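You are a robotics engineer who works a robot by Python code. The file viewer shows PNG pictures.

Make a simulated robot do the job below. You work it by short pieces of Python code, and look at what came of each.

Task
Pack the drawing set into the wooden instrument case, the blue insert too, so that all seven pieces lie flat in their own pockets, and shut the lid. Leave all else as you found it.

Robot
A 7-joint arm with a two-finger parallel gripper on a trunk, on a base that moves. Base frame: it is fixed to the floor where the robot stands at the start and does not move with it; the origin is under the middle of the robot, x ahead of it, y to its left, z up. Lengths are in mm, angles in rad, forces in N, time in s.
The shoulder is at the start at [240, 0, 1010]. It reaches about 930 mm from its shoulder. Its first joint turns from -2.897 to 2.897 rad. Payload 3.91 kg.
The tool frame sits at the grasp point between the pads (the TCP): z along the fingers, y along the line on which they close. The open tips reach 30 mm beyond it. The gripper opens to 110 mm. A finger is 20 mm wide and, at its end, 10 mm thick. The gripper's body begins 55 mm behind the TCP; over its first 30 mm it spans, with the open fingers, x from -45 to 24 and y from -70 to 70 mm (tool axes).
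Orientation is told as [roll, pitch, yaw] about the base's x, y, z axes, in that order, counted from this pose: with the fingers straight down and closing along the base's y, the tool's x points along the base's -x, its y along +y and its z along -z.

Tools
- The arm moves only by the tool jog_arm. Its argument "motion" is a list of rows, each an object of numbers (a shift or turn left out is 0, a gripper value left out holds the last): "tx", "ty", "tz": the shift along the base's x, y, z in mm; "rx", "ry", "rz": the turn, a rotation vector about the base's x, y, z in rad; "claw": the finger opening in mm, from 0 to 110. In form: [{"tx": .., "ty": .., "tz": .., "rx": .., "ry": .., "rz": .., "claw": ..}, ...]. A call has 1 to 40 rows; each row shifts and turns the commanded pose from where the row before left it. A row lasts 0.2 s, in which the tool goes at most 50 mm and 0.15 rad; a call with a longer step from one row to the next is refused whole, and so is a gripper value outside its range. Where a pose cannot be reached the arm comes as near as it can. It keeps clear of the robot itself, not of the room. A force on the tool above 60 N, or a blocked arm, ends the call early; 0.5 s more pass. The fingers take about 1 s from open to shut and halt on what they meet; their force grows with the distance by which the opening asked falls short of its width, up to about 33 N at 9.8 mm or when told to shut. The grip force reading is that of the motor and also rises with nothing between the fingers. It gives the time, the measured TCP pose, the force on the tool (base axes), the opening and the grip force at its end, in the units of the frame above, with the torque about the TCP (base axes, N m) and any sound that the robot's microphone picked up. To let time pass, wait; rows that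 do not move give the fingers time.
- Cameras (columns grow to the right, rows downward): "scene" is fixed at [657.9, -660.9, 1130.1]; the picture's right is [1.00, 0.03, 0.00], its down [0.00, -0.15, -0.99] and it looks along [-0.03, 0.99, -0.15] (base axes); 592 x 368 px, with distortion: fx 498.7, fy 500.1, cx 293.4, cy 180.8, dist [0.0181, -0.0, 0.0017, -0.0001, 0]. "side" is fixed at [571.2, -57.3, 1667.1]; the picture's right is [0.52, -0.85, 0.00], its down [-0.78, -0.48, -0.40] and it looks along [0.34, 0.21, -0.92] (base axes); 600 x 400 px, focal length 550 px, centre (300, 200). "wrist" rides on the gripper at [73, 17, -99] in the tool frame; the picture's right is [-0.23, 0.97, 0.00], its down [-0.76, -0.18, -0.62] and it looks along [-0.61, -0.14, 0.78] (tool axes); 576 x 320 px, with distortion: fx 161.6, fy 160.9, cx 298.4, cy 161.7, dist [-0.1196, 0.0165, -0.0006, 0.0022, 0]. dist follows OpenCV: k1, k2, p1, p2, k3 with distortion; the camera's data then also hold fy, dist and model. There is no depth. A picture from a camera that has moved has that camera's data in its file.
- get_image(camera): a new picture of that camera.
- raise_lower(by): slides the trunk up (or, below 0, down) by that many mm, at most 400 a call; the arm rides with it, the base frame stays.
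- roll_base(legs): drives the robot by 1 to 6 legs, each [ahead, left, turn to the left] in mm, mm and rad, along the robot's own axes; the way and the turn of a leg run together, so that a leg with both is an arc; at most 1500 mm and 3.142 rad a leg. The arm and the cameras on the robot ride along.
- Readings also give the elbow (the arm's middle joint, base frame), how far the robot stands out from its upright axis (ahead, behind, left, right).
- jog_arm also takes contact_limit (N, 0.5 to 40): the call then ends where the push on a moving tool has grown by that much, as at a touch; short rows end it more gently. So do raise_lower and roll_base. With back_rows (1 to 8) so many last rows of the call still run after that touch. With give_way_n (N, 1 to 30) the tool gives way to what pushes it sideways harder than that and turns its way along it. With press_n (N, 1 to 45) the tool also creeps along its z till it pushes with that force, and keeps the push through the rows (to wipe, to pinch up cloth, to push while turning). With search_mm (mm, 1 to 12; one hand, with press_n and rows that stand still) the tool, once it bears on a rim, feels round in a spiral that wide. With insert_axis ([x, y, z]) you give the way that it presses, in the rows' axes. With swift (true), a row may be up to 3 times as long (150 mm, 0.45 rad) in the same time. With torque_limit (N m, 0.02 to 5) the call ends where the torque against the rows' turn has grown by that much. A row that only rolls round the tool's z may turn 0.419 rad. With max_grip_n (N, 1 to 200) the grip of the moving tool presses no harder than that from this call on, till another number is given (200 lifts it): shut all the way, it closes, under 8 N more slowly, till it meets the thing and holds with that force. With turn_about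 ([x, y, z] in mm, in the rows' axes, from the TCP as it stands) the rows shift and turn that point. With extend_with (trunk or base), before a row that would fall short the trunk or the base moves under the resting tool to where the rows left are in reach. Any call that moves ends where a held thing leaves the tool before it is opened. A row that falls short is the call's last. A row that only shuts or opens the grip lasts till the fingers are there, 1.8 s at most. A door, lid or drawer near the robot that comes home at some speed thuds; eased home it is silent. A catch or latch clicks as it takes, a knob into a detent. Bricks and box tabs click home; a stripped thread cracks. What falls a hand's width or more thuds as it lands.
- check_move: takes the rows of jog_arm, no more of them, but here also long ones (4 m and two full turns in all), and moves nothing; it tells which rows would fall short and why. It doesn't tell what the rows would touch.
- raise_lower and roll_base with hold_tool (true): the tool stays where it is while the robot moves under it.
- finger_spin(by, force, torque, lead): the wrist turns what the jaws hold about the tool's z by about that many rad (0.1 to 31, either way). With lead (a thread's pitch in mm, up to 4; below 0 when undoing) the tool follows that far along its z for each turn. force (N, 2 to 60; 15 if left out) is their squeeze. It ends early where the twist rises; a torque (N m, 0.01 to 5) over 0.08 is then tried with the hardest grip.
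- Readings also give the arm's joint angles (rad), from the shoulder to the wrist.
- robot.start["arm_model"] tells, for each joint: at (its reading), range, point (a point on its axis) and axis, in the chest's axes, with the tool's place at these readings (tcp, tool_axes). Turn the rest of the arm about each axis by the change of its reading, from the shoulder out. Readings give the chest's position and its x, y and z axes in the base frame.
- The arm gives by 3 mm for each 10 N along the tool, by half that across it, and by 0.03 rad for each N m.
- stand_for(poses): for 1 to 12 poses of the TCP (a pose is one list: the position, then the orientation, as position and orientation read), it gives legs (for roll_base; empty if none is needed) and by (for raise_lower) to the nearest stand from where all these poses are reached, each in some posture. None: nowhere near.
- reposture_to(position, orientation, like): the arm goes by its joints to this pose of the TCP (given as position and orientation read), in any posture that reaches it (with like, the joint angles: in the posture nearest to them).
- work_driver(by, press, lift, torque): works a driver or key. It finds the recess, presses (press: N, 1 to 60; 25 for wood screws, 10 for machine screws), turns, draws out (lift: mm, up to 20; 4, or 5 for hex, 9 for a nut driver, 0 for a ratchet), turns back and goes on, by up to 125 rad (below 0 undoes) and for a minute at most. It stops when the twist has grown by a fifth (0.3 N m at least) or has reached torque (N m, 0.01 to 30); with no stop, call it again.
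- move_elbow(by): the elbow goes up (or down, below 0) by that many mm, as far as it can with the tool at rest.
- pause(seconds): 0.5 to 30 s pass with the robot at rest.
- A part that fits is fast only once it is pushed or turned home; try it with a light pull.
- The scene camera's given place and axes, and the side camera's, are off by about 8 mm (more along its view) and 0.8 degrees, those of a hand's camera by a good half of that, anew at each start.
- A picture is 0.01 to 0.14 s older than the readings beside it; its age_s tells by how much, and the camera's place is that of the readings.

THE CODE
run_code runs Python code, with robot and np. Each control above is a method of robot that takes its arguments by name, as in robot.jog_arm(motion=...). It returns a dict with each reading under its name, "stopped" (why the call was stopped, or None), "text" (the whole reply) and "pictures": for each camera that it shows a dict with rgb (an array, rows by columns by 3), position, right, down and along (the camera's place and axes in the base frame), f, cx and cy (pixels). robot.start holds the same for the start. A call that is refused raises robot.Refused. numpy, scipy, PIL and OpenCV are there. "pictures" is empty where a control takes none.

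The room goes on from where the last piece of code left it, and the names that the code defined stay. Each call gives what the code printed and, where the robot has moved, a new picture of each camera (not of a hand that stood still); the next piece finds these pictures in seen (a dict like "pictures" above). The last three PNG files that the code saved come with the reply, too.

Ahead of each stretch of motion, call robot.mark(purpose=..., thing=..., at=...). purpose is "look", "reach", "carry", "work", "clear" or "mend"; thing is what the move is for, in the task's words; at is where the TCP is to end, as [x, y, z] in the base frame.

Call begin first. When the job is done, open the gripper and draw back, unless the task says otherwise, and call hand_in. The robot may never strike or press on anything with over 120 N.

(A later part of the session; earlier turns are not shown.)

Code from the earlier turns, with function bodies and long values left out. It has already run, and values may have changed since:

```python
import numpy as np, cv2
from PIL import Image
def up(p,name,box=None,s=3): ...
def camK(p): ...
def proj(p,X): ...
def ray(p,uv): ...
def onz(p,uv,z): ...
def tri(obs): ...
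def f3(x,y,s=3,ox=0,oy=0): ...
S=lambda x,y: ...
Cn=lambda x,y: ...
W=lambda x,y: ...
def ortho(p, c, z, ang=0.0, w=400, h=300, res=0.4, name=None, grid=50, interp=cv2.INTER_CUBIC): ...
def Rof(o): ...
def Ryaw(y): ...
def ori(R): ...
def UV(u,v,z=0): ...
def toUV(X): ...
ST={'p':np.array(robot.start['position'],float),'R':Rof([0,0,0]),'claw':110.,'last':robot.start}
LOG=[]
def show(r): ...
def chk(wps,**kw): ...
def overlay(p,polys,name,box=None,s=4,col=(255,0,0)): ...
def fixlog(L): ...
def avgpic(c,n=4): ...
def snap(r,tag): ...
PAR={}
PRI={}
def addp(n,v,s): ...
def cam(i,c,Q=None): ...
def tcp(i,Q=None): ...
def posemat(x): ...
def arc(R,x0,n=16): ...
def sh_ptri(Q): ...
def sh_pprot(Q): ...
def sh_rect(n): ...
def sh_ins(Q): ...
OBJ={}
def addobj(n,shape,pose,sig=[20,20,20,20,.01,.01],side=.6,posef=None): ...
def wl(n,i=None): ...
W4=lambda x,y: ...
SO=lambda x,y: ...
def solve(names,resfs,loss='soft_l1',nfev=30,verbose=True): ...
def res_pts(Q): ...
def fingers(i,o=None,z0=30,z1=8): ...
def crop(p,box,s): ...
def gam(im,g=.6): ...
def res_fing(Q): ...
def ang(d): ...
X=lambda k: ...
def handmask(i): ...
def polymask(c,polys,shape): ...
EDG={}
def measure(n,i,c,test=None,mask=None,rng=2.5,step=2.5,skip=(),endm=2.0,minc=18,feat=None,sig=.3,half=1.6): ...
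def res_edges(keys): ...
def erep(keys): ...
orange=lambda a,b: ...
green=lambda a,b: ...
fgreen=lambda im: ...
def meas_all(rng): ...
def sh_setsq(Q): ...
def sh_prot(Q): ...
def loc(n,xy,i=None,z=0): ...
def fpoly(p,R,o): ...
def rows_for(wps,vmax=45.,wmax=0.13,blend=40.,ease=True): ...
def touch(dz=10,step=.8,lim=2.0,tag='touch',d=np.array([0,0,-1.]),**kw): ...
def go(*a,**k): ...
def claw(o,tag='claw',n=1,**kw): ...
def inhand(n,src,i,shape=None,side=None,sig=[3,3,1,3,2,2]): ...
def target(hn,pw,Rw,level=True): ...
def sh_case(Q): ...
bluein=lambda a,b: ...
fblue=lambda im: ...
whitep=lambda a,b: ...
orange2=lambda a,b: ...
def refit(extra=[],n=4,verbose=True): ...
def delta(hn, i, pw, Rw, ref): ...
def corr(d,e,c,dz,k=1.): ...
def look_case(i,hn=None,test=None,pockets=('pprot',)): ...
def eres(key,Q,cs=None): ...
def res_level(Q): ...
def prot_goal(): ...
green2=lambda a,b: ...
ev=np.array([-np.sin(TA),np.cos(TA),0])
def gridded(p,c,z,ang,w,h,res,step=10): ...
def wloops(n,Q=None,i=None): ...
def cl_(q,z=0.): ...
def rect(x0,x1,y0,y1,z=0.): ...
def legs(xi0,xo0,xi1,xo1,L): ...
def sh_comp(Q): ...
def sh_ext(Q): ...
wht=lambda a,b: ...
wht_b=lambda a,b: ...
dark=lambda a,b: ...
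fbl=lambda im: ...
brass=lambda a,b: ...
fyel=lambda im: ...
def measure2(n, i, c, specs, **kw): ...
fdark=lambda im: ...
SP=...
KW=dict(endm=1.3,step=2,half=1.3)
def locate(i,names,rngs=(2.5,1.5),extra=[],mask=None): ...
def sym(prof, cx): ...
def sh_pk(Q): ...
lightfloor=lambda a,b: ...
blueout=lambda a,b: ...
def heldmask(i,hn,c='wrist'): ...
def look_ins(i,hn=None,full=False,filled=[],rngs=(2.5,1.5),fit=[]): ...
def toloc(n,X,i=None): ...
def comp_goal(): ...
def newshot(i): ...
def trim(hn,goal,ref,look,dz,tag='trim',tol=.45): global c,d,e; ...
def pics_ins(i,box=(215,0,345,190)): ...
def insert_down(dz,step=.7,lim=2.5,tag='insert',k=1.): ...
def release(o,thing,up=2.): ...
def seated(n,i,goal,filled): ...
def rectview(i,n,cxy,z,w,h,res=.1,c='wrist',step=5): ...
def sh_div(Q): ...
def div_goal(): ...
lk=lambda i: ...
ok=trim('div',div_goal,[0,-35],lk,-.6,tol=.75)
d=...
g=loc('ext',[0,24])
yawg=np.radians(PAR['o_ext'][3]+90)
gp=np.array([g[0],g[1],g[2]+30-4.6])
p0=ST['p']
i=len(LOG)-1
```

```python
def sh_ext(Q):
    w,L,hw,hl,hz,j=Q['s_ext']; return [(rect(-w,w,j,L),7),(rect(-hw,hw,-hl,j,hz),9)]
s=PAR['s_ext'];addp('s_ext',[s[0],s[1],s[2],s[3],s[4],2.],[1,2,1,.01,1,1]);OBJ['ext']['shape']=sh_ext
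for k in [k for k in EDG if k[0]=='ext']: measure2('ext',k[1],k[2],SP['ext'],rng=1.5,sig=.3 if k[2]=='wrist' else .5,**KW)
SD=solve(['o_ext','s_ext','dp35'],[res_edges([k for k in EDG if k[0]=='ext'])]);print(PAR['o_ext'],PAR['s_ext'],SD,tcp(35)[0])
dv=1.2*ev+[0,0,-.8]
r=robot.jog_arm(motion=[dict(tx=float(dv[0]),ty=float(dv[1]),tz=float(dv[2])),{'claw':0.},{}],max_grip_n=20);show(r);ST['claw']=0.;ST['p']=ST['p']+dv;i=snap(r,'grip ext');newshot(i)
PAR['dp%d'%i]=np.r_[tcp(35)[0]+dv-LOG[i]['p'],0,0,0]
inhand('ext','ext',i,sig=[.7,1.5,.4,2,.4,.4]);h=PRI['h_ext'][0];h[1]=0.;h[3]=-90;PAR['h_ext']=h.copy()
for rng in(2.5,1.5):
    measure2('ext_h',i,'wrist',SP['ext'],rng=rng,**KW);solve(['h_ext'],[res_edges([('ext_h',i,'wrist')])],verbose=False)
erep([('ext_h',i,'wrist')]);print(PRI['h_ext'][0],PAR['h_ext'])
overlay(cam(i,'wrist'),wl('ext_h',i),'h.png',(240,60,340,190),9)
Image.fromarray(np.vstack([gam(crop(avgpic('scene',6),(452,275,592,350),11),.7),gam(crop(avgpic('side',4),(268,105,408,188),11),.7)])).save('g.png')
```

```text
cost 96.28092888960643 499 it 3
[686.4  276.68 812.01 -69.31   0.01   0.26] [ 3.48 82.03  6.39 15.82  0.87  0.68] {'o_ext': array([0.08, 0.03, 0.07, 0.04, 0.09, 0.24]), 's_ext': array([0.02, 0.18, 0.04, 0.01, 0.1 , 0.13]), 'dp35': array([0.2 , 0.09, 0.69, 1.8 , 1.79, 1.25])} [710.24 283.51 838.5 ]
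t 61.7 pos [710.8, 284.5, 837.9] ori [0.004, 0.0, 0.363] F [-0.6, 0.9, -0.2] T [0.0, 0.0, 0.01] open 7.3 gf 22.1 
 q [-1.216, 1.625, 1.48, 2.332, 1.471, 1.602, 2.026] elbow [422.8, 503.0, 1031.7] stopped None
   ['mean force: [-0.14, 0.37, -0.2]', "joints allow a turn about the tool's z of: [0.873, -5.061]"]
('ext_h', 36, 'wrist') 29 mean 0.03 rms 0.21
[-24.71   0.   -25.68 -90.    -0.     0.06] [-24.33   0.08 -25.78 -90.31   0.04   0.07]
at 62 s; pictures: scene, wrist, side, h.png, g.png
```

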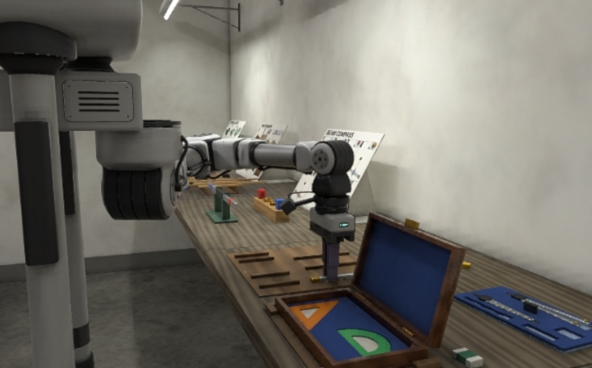

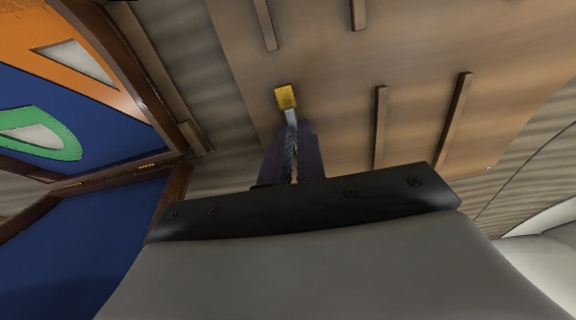

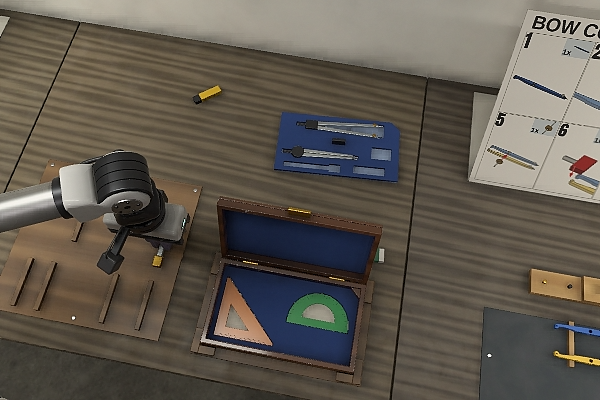

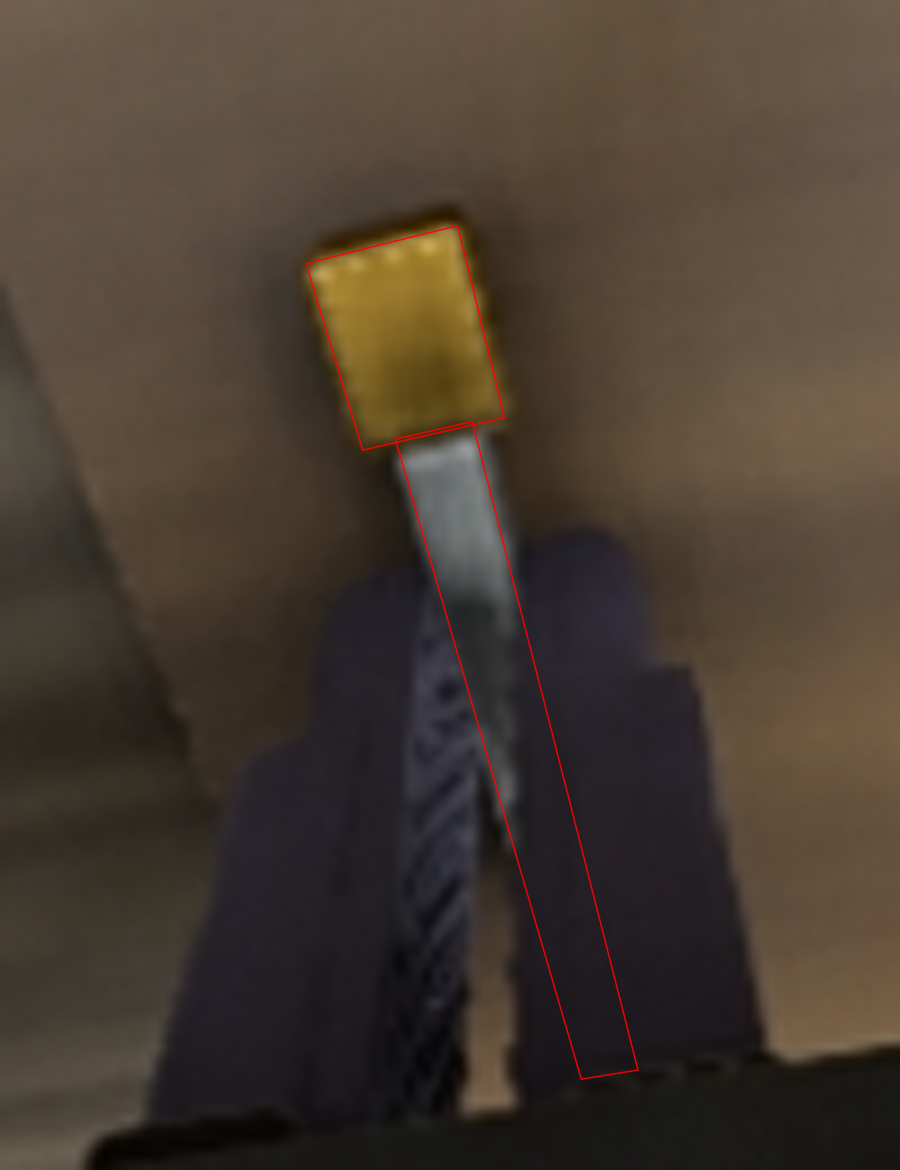

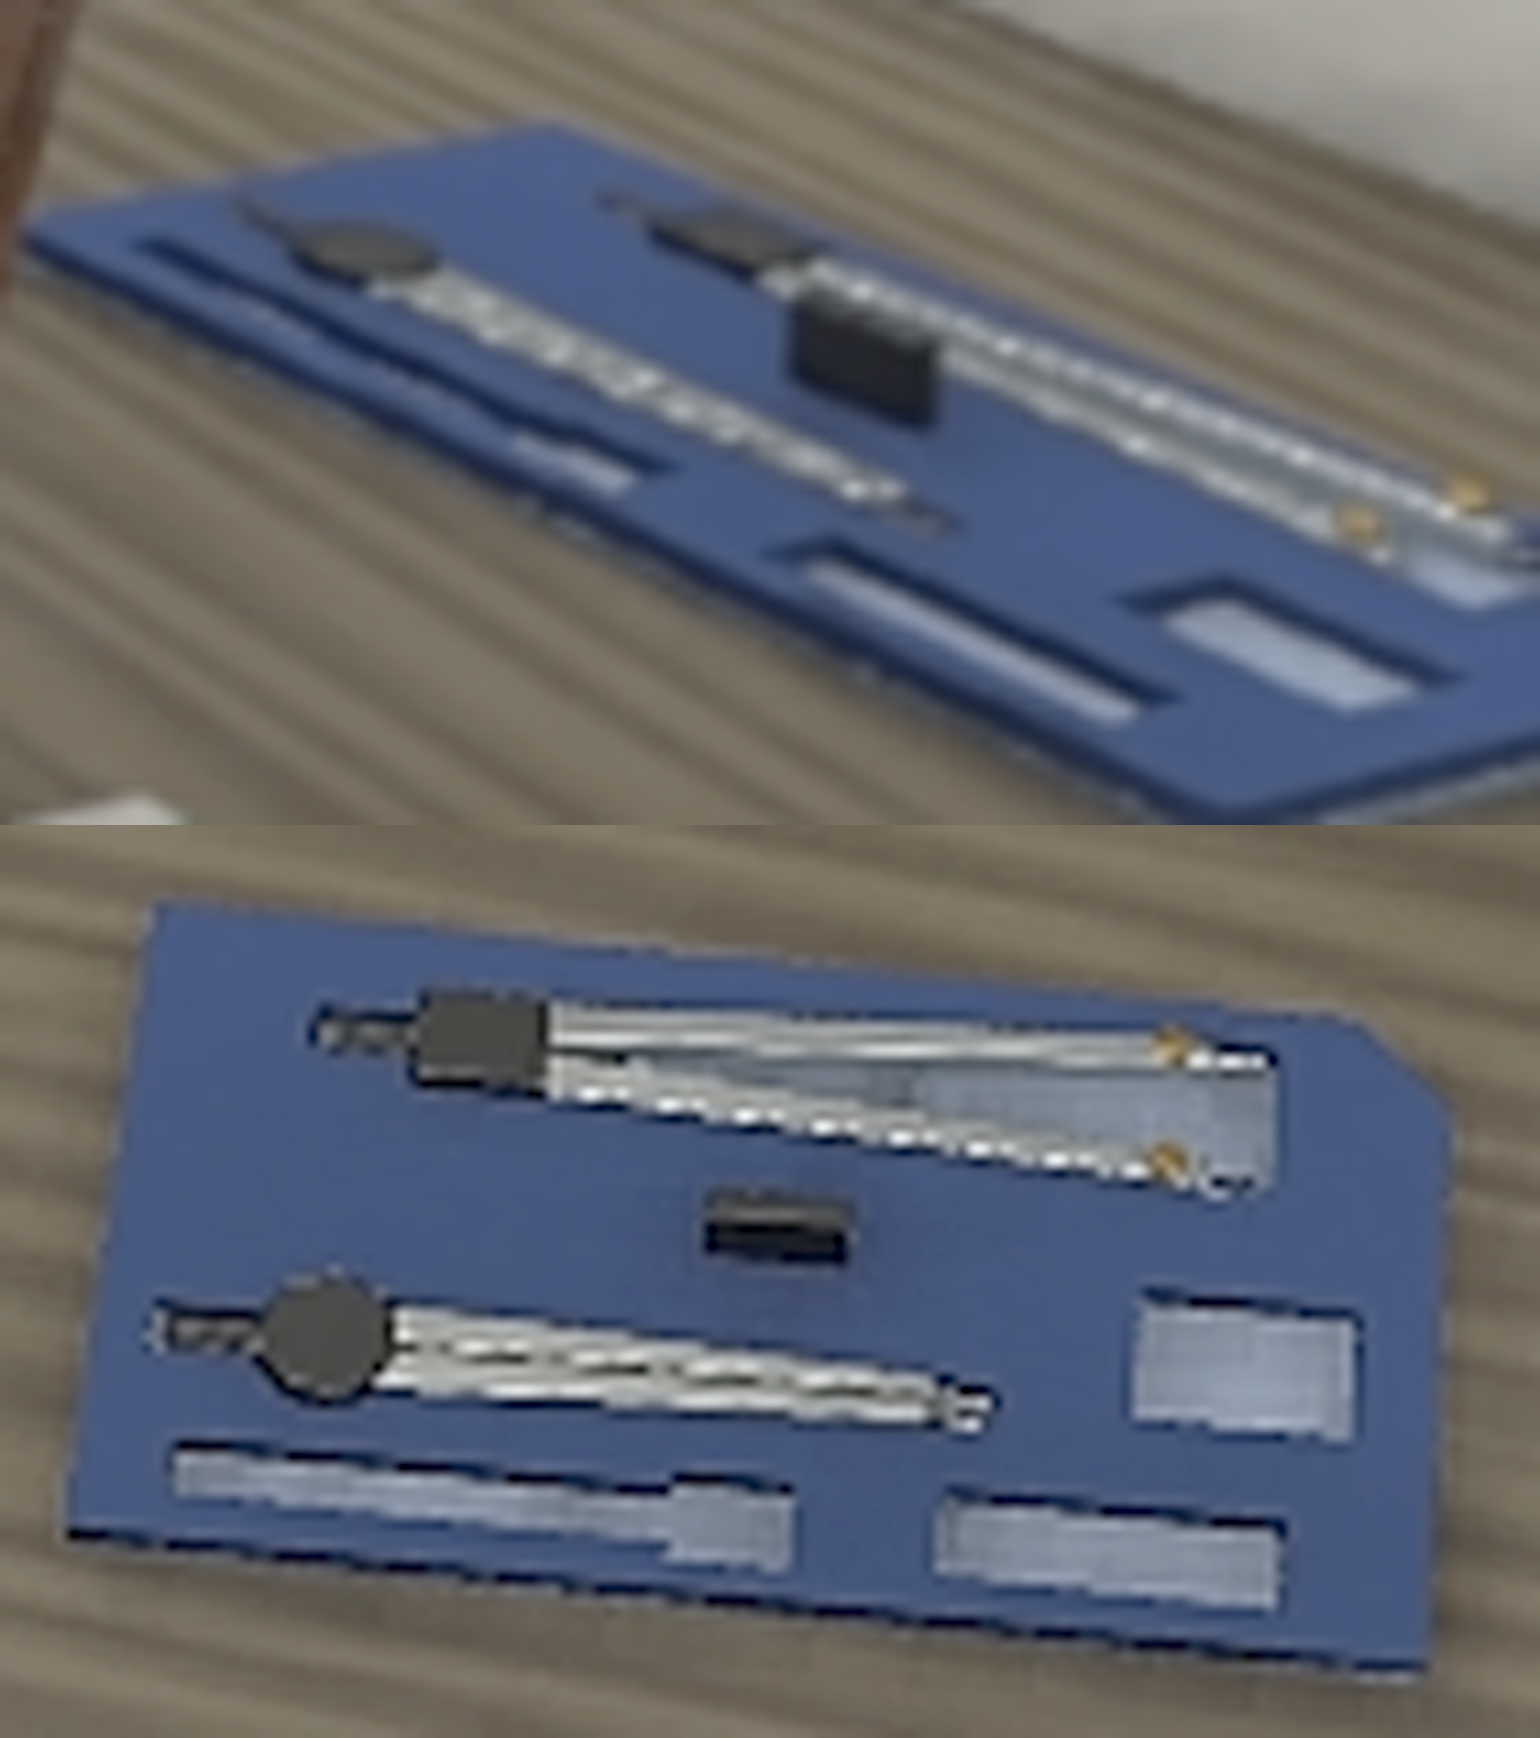

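```python
m_,s_=PRI['h_ext'];m_[3]=-90.05;s_[3]=.12;s_[1]=.25
solve(['h_ext'],[res_edges([('ext_h',36,'wrist')])],verbose=False);print(PAR['h_ext'])
def ext_goal(): return loc('ins',[-46.,10.3],z=3),posemat(PAR['o_ins'])[1]
pT,RT=target('ext',*ext_goal());print(pT,toUV(pT),ori(RT))
robot.mark(purpose='carry',thing='extension bar',at=pT.round(1).tolist())
BI=np.array([-.7,.8,0])
p0=ST['p']
r=go([(p0+[0,0,45],),(UV(915,25,890),Ryaw(1.25)),(pT+BI+[0,0,40],RT),(pT+BI+[0,0,12],)],'over ext pocket',blend=35,extra=[{'tz':-2.},{'tz':-2.},{},{}]);ST['p']=ST['p']-[0,0,4]
i=len(LOG)-1
lk=lambda i:look_ins(i,'ext',filled=[0,1])
lk(i);d,e,c=delta('ext',i,*ext_goal(),[0,33])
pics_ins(i,(235,20,335,190))
```

```text
[-24.31   0.09 -25.81 -90.07   0.06   0.07]
[966.52 143.22 837.63] [ 953.72 -212.33  837.63] [0.   0.   2.01]
t 65.9 pos [967.4, 144.1, 844.9] ori [0.001, -0.005, 2.021] F [-0.2, -0.7, -0.1] T [-0.03, -0.01, -0.02] open 7.3 gf 23.0 
 q [-0.375, 1.719, 1.632, 1.489, 1.417, 1.525, 0.382] elbow [680.7, 360.0, 1062.2] stopped None
   ['mean force: [-0.44, -0.1, -0.49]', "joints allow a turn about the tool's z of: [2.618, -3.491]"]
 log 37 over ext pocket err [ 1.58  0.08 -4.73]
  mean pose [966.81 143.77 844.92] [   2.17   -3.29 2022.2 ]
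('pk', 37, 'wrist') 83 mean 0.04 rms 0.18
('ins', 37, 'wrist') 178 mean 0.01 rms 0.14
('ext_h', 37, 'wrist') 7 mean 0.01 rms 0.19
tcp [967.55 143.67 845.52] [   0.69   -4.05 2019.06] cmd [965.82 144.02 845.63] [-24.32   0.09 -25.8  -90.08   0.08   0.06]
delta at ref [-0.95 -0.53 -7.99] turn mrad [-4.22 -3.94 -4.41]
at 66 s; pictures: scene, wrist, side, f.png, g.png
```

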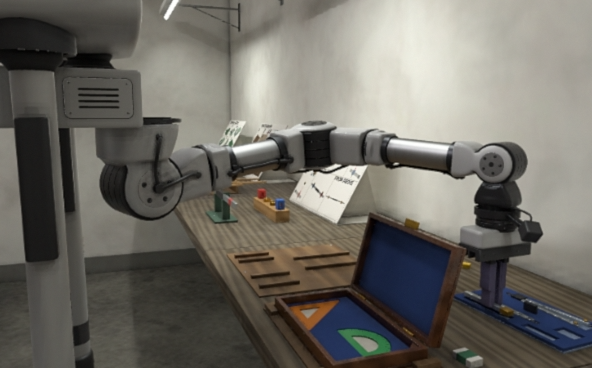

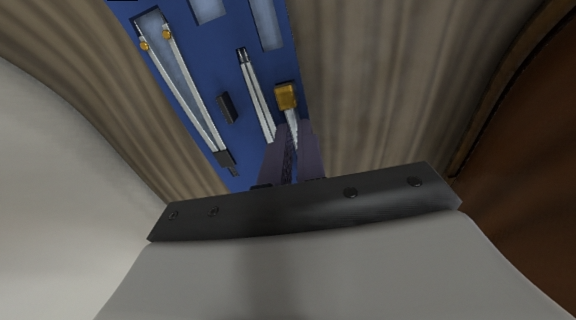

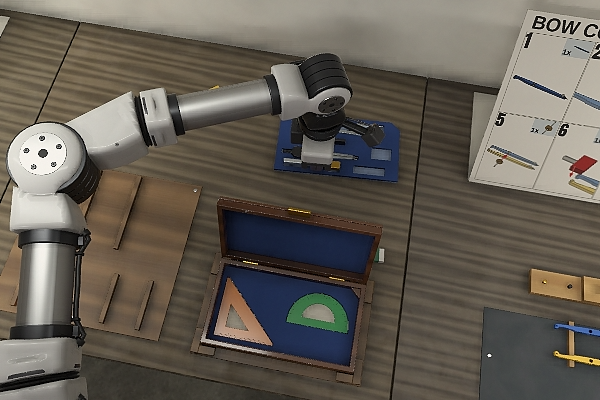

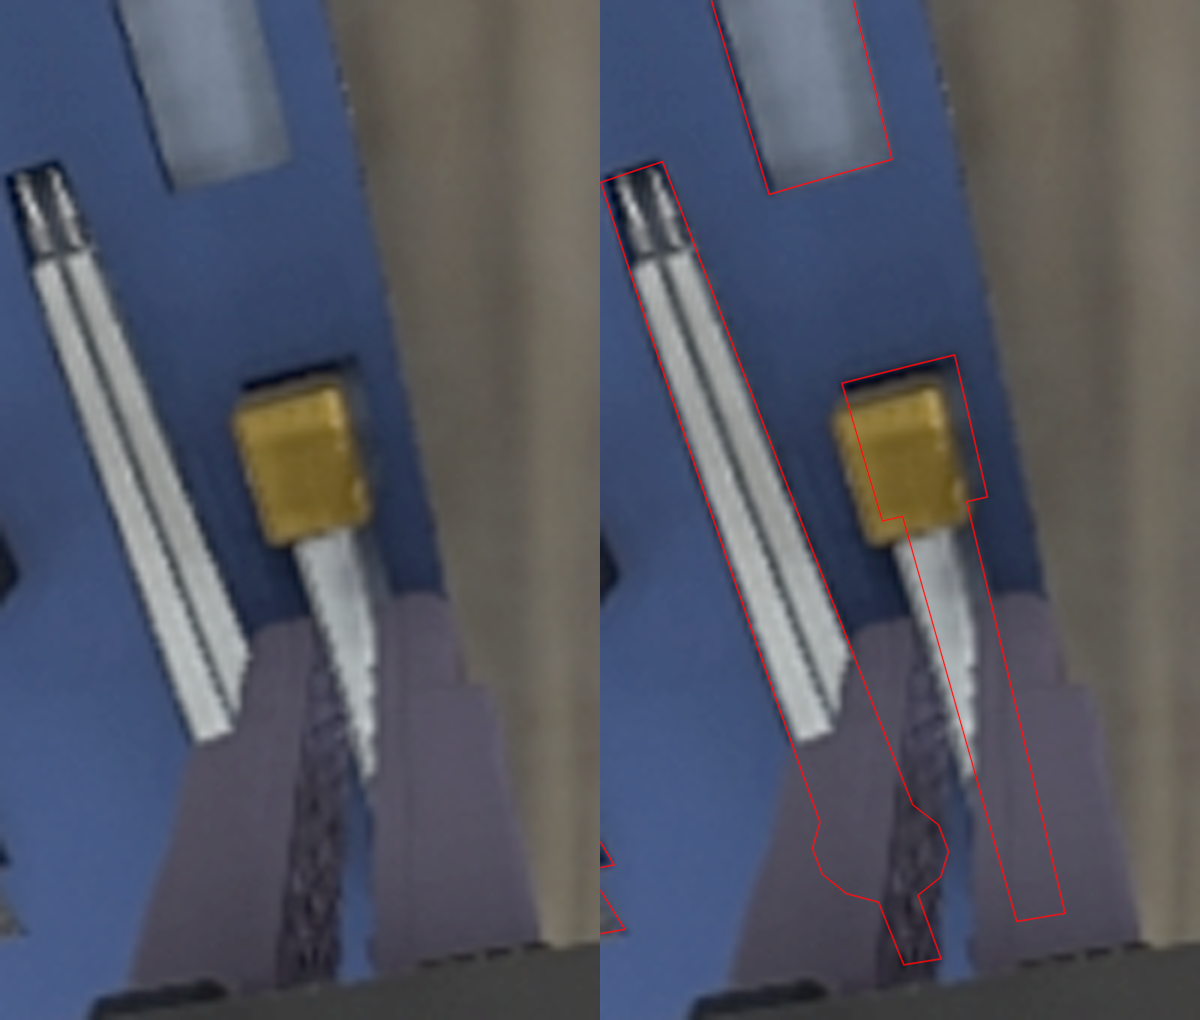

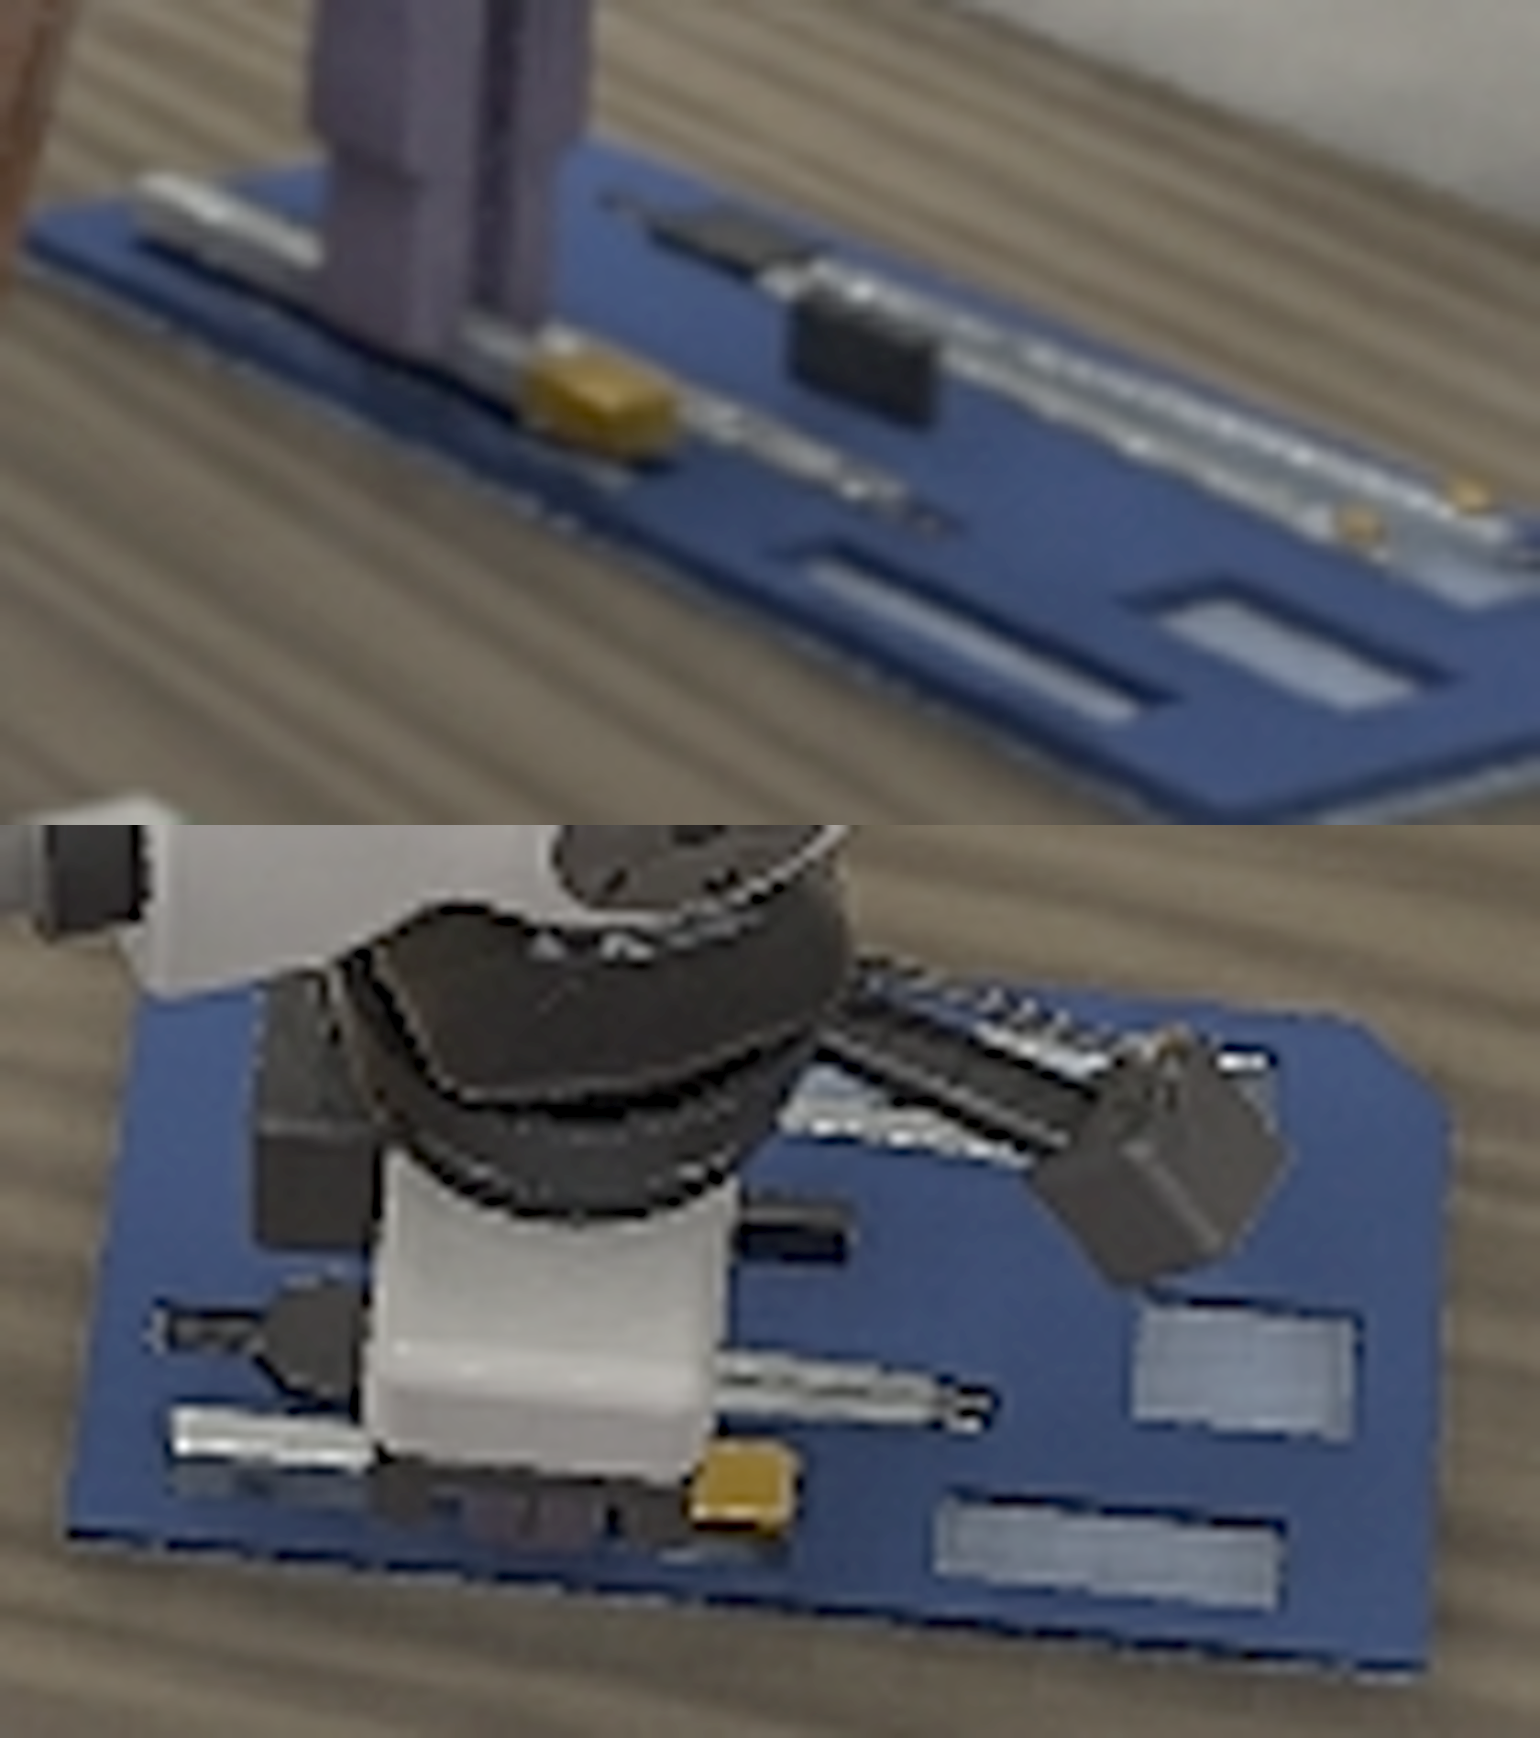

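```python
d[:2]*=.8
ok=trim('ext',ext_goal,[0,33],lk,-1.6,tol=.7) or (np.hypot(d[0],d[1])<.7 and abs(e[2])<.007)
if ok:
    r=insert_down(6.3,k=.5);i=len(LOG)-1;lk(i);d,e,c=delta('ext',i,*ext_goal(),[0,33])
pics_ins(len(LOG)-1,(235,20,335,190))
```

```text
t 66.6 pos [966.8, 143.1, 842.8] ori [0.002, -0.003, 2.012] F [0.2, 0.5, -1.3] T [-0.03, -0.02, -0.03] open 7.3 gf 22.0 
 q [-0.375, 1.717, 1.634, 1.494, 1.419, 1.524, 0.387] elbow [680.7, 360.0, 1062.2] stopped None
   ['mean force: [-0.11, 0.2, -0.08]', "joints allow a turn about the tool's z of: [2.618, -3.491]"]
 log 38 trim err [ 1.78 -0.49 -1.23]
  mean pose [966.28 143.23 843.27] [   1.66   -2.09 2012.62]
('pk', 38, 'wrist') 91 mean 0.06 rms 0.19
('ins', 38, 'wrist') 178 mean 0.02 rms 0.12
('ext_h', 38, 'wrist') 6 mean -0.13 rms 0.18
tcp [966.53 143.08 844.09] [   0.18   -2.85 2011.82] cmd [965.02 143.59 844.03] [-24.32   0.1  -25.77 -90.09   0.09   0.04]
delta at ref [-0.    0.07 -6.59] turn mrad [-3.56 -2.77  2.93]
t 68.8 pos [966.0, 143.7, 839.2] ori [0.002, -0.003, 2.012] F [-0.5, -0.6, 0.4] T [0.0, 0.0, -0.02] open 7.3 gf 22.5 
 q [-0.377, 1.71, 1.639, 1.497, 1.426, 1.517, 0.384] elbow [679.3, 361.9, 1059.9] stopped None
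   ["joints allow a turn about the tool's z of: [2.618, -3.491]"]
 log 39 insert [965.47 143.51 839.14]
('pk', 39, 'wrist') 89 mean 0.08 rms 0.18
('ins', 39, 'wrist') 179 mean 0.02 rms 0.16
('ext_h', 39, 'wrist') 7 mean 0.06 rms 0.19
tcp [966.01 142.88 839.64] [   0.88   -3.04 2011.93] cmd [965.03 143.63 837.73] [-24.32   0.12 -25.78 -90.09   0.07   0.05]
delta at ref [ 0.56  0.28 -2.12] turn mrad [-3.21 -3.45  2.77]
at 69 s; pictures: scene, wrist, side, f.png, g.png
```

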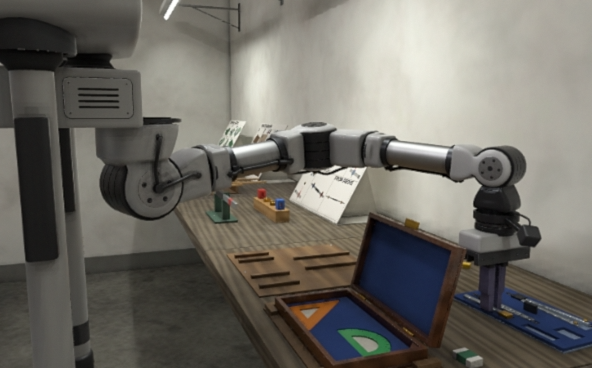

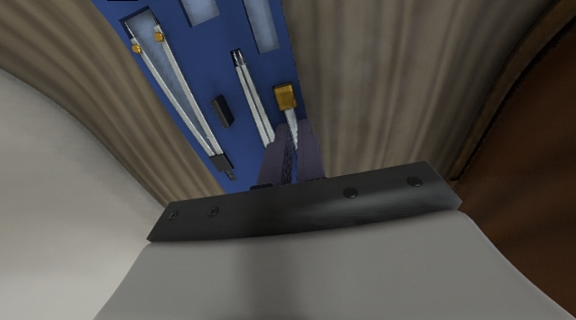

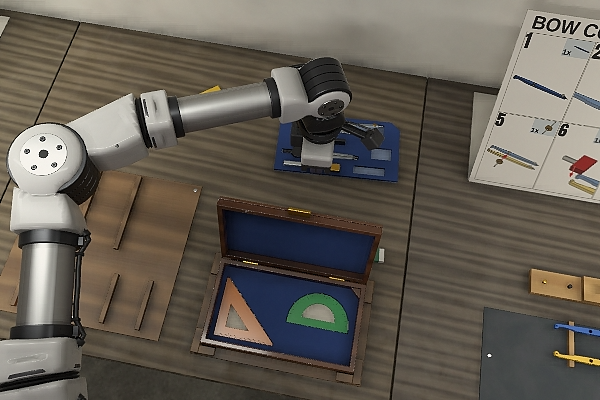

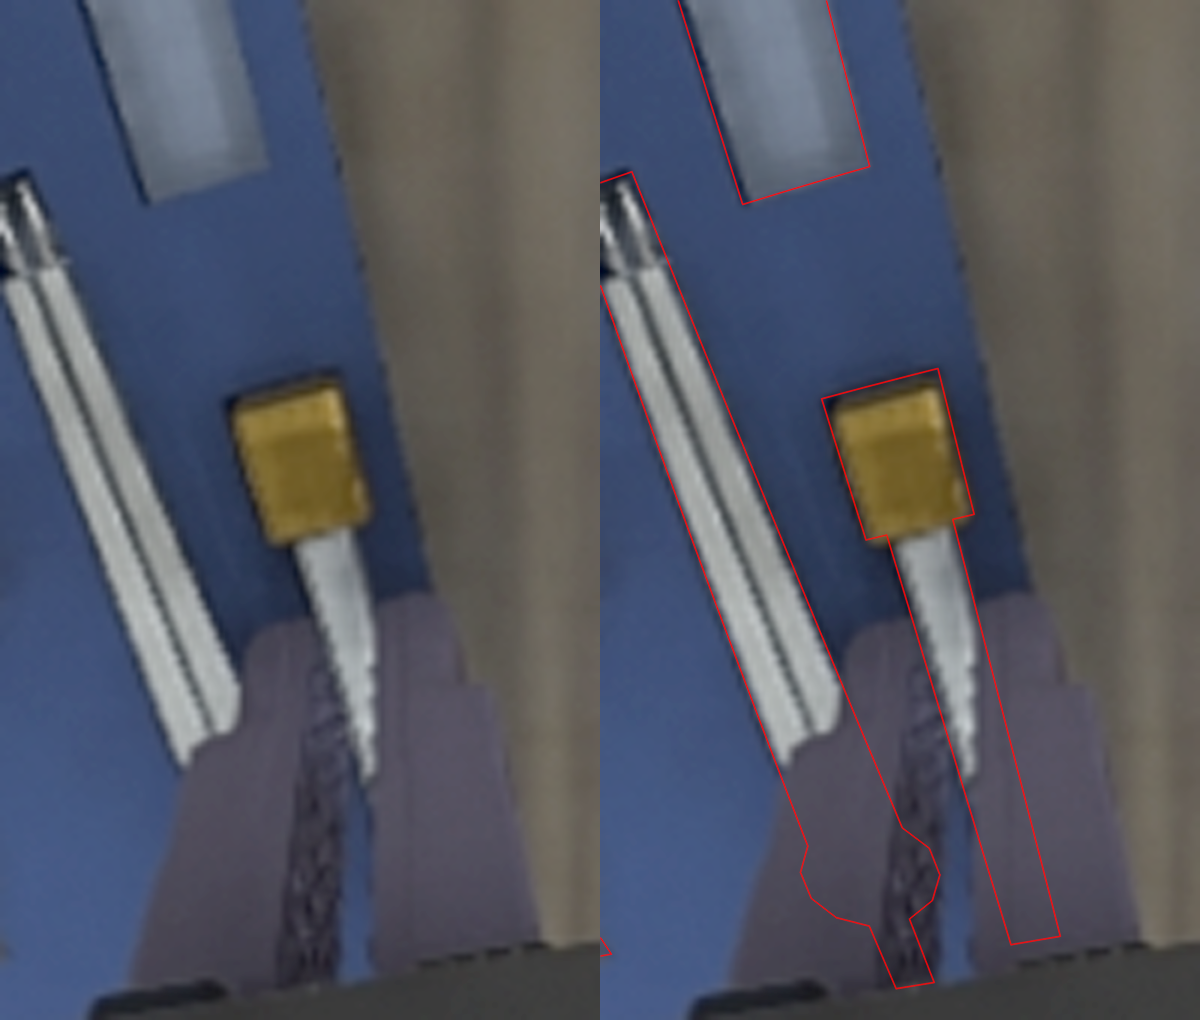

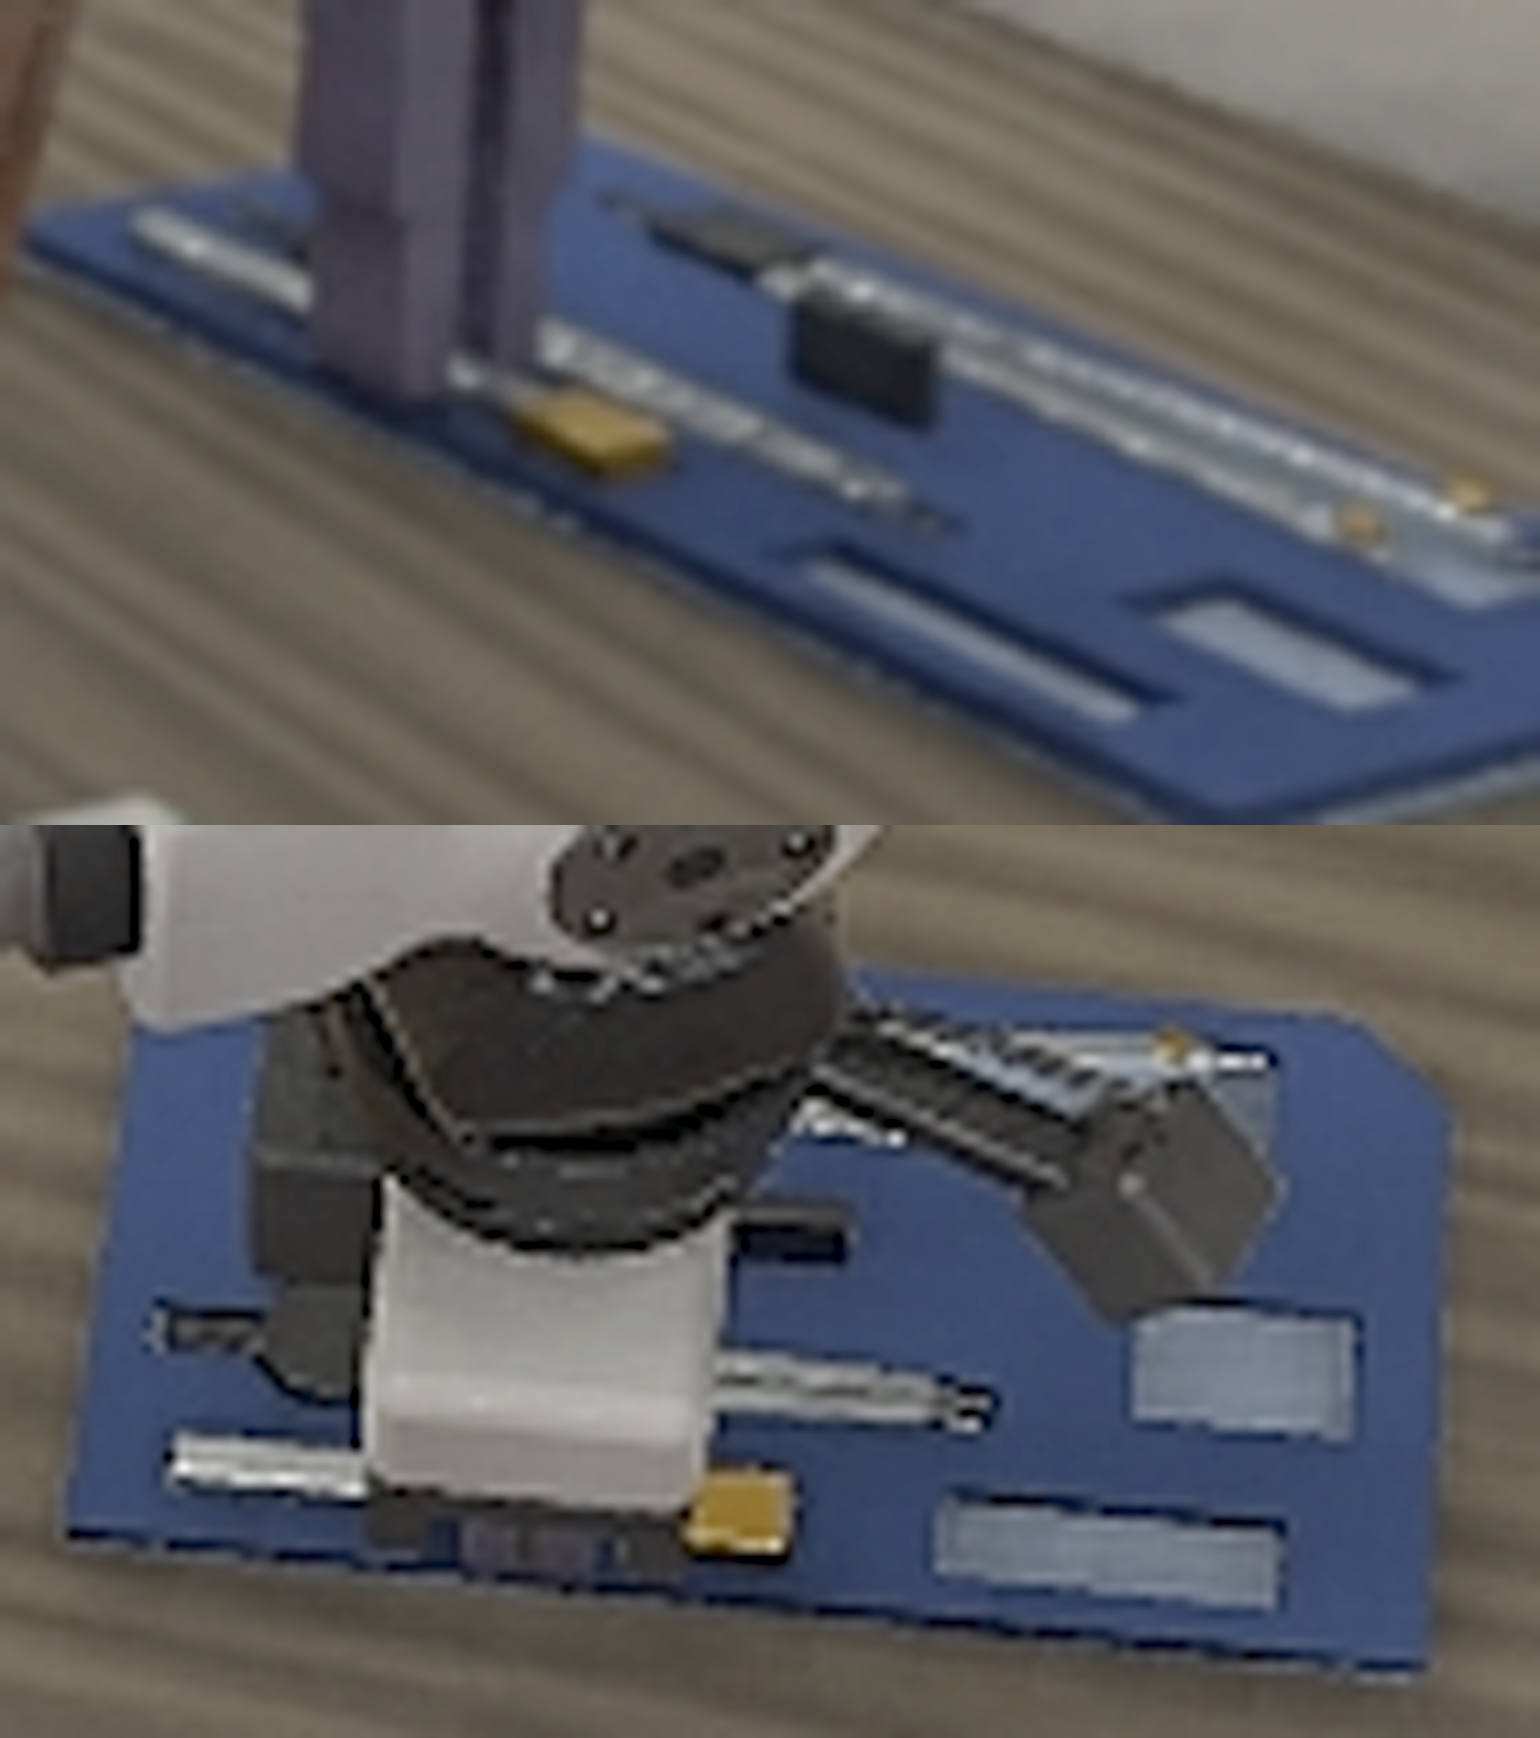

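```python
i=release(12,'extension bar',1.0)
look_ins(i,filled=[0,1,2])
Image.fromarray(np.vstack([gam(crop(LOG[i]['pics']['scene'],(452,275,592,350),11),.7),gam(crop(LOG[i]['pics']['wrist'],(200,50,340,150),11),.7)])).save('g.png')
ct=onz(cam(0,'side'),S(622,284),811.);print(ct,toUV(ct))
Image.fromarray(np.vstack([np.hstack([gridded(cam(0,'side'),ct,811,np.radians(57.5),100,60,.125),gridded(cam(20,'wrist'),ct,811,np.radians(57.5),100,60,.125)]),np.hstack([gridded(cam(0,'scene'),ct,811,np.radians(57.5),100,60,.125),gridded(cam(28,'wrist'),ct,811,np.radians(57.5),100,60,.125)])])).save('f.png')
```

```text
t 69.7 pos [966.2, 141.4, 840.0] ori [0.002, -0.003, 2.012] F [-0.3, -0.3, 0.2] T [-0.04, -0.02, -0.01] open 11.9 gf 0.0 
 q [-0.375, 1.712, 1.639, 1.497, 1.424, 1.517, 0.382] elbow [679.4, 358.4, 1061.3] stopped None
   ['mean force: [-0.11, 0.25, -0.3]', "joints allow a turn about the tool's z of: [2.618, -3.491]"]
('pk', 40, 'wrist') 94 mean 0.09 rms 0.18
('ins', 40, 'wrist') 178 mean 0.02 rms 0.18
tcp [966.21 141.95 839.79] [   0.85   -3.33 2012.41] cmd [965.03 143.63 838.73] None
[986.73 392.9  811.  ] [1061.99   13.56  811.  ]
at 70 s; pictures: scene, wrist, side, g.png, f.png
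```

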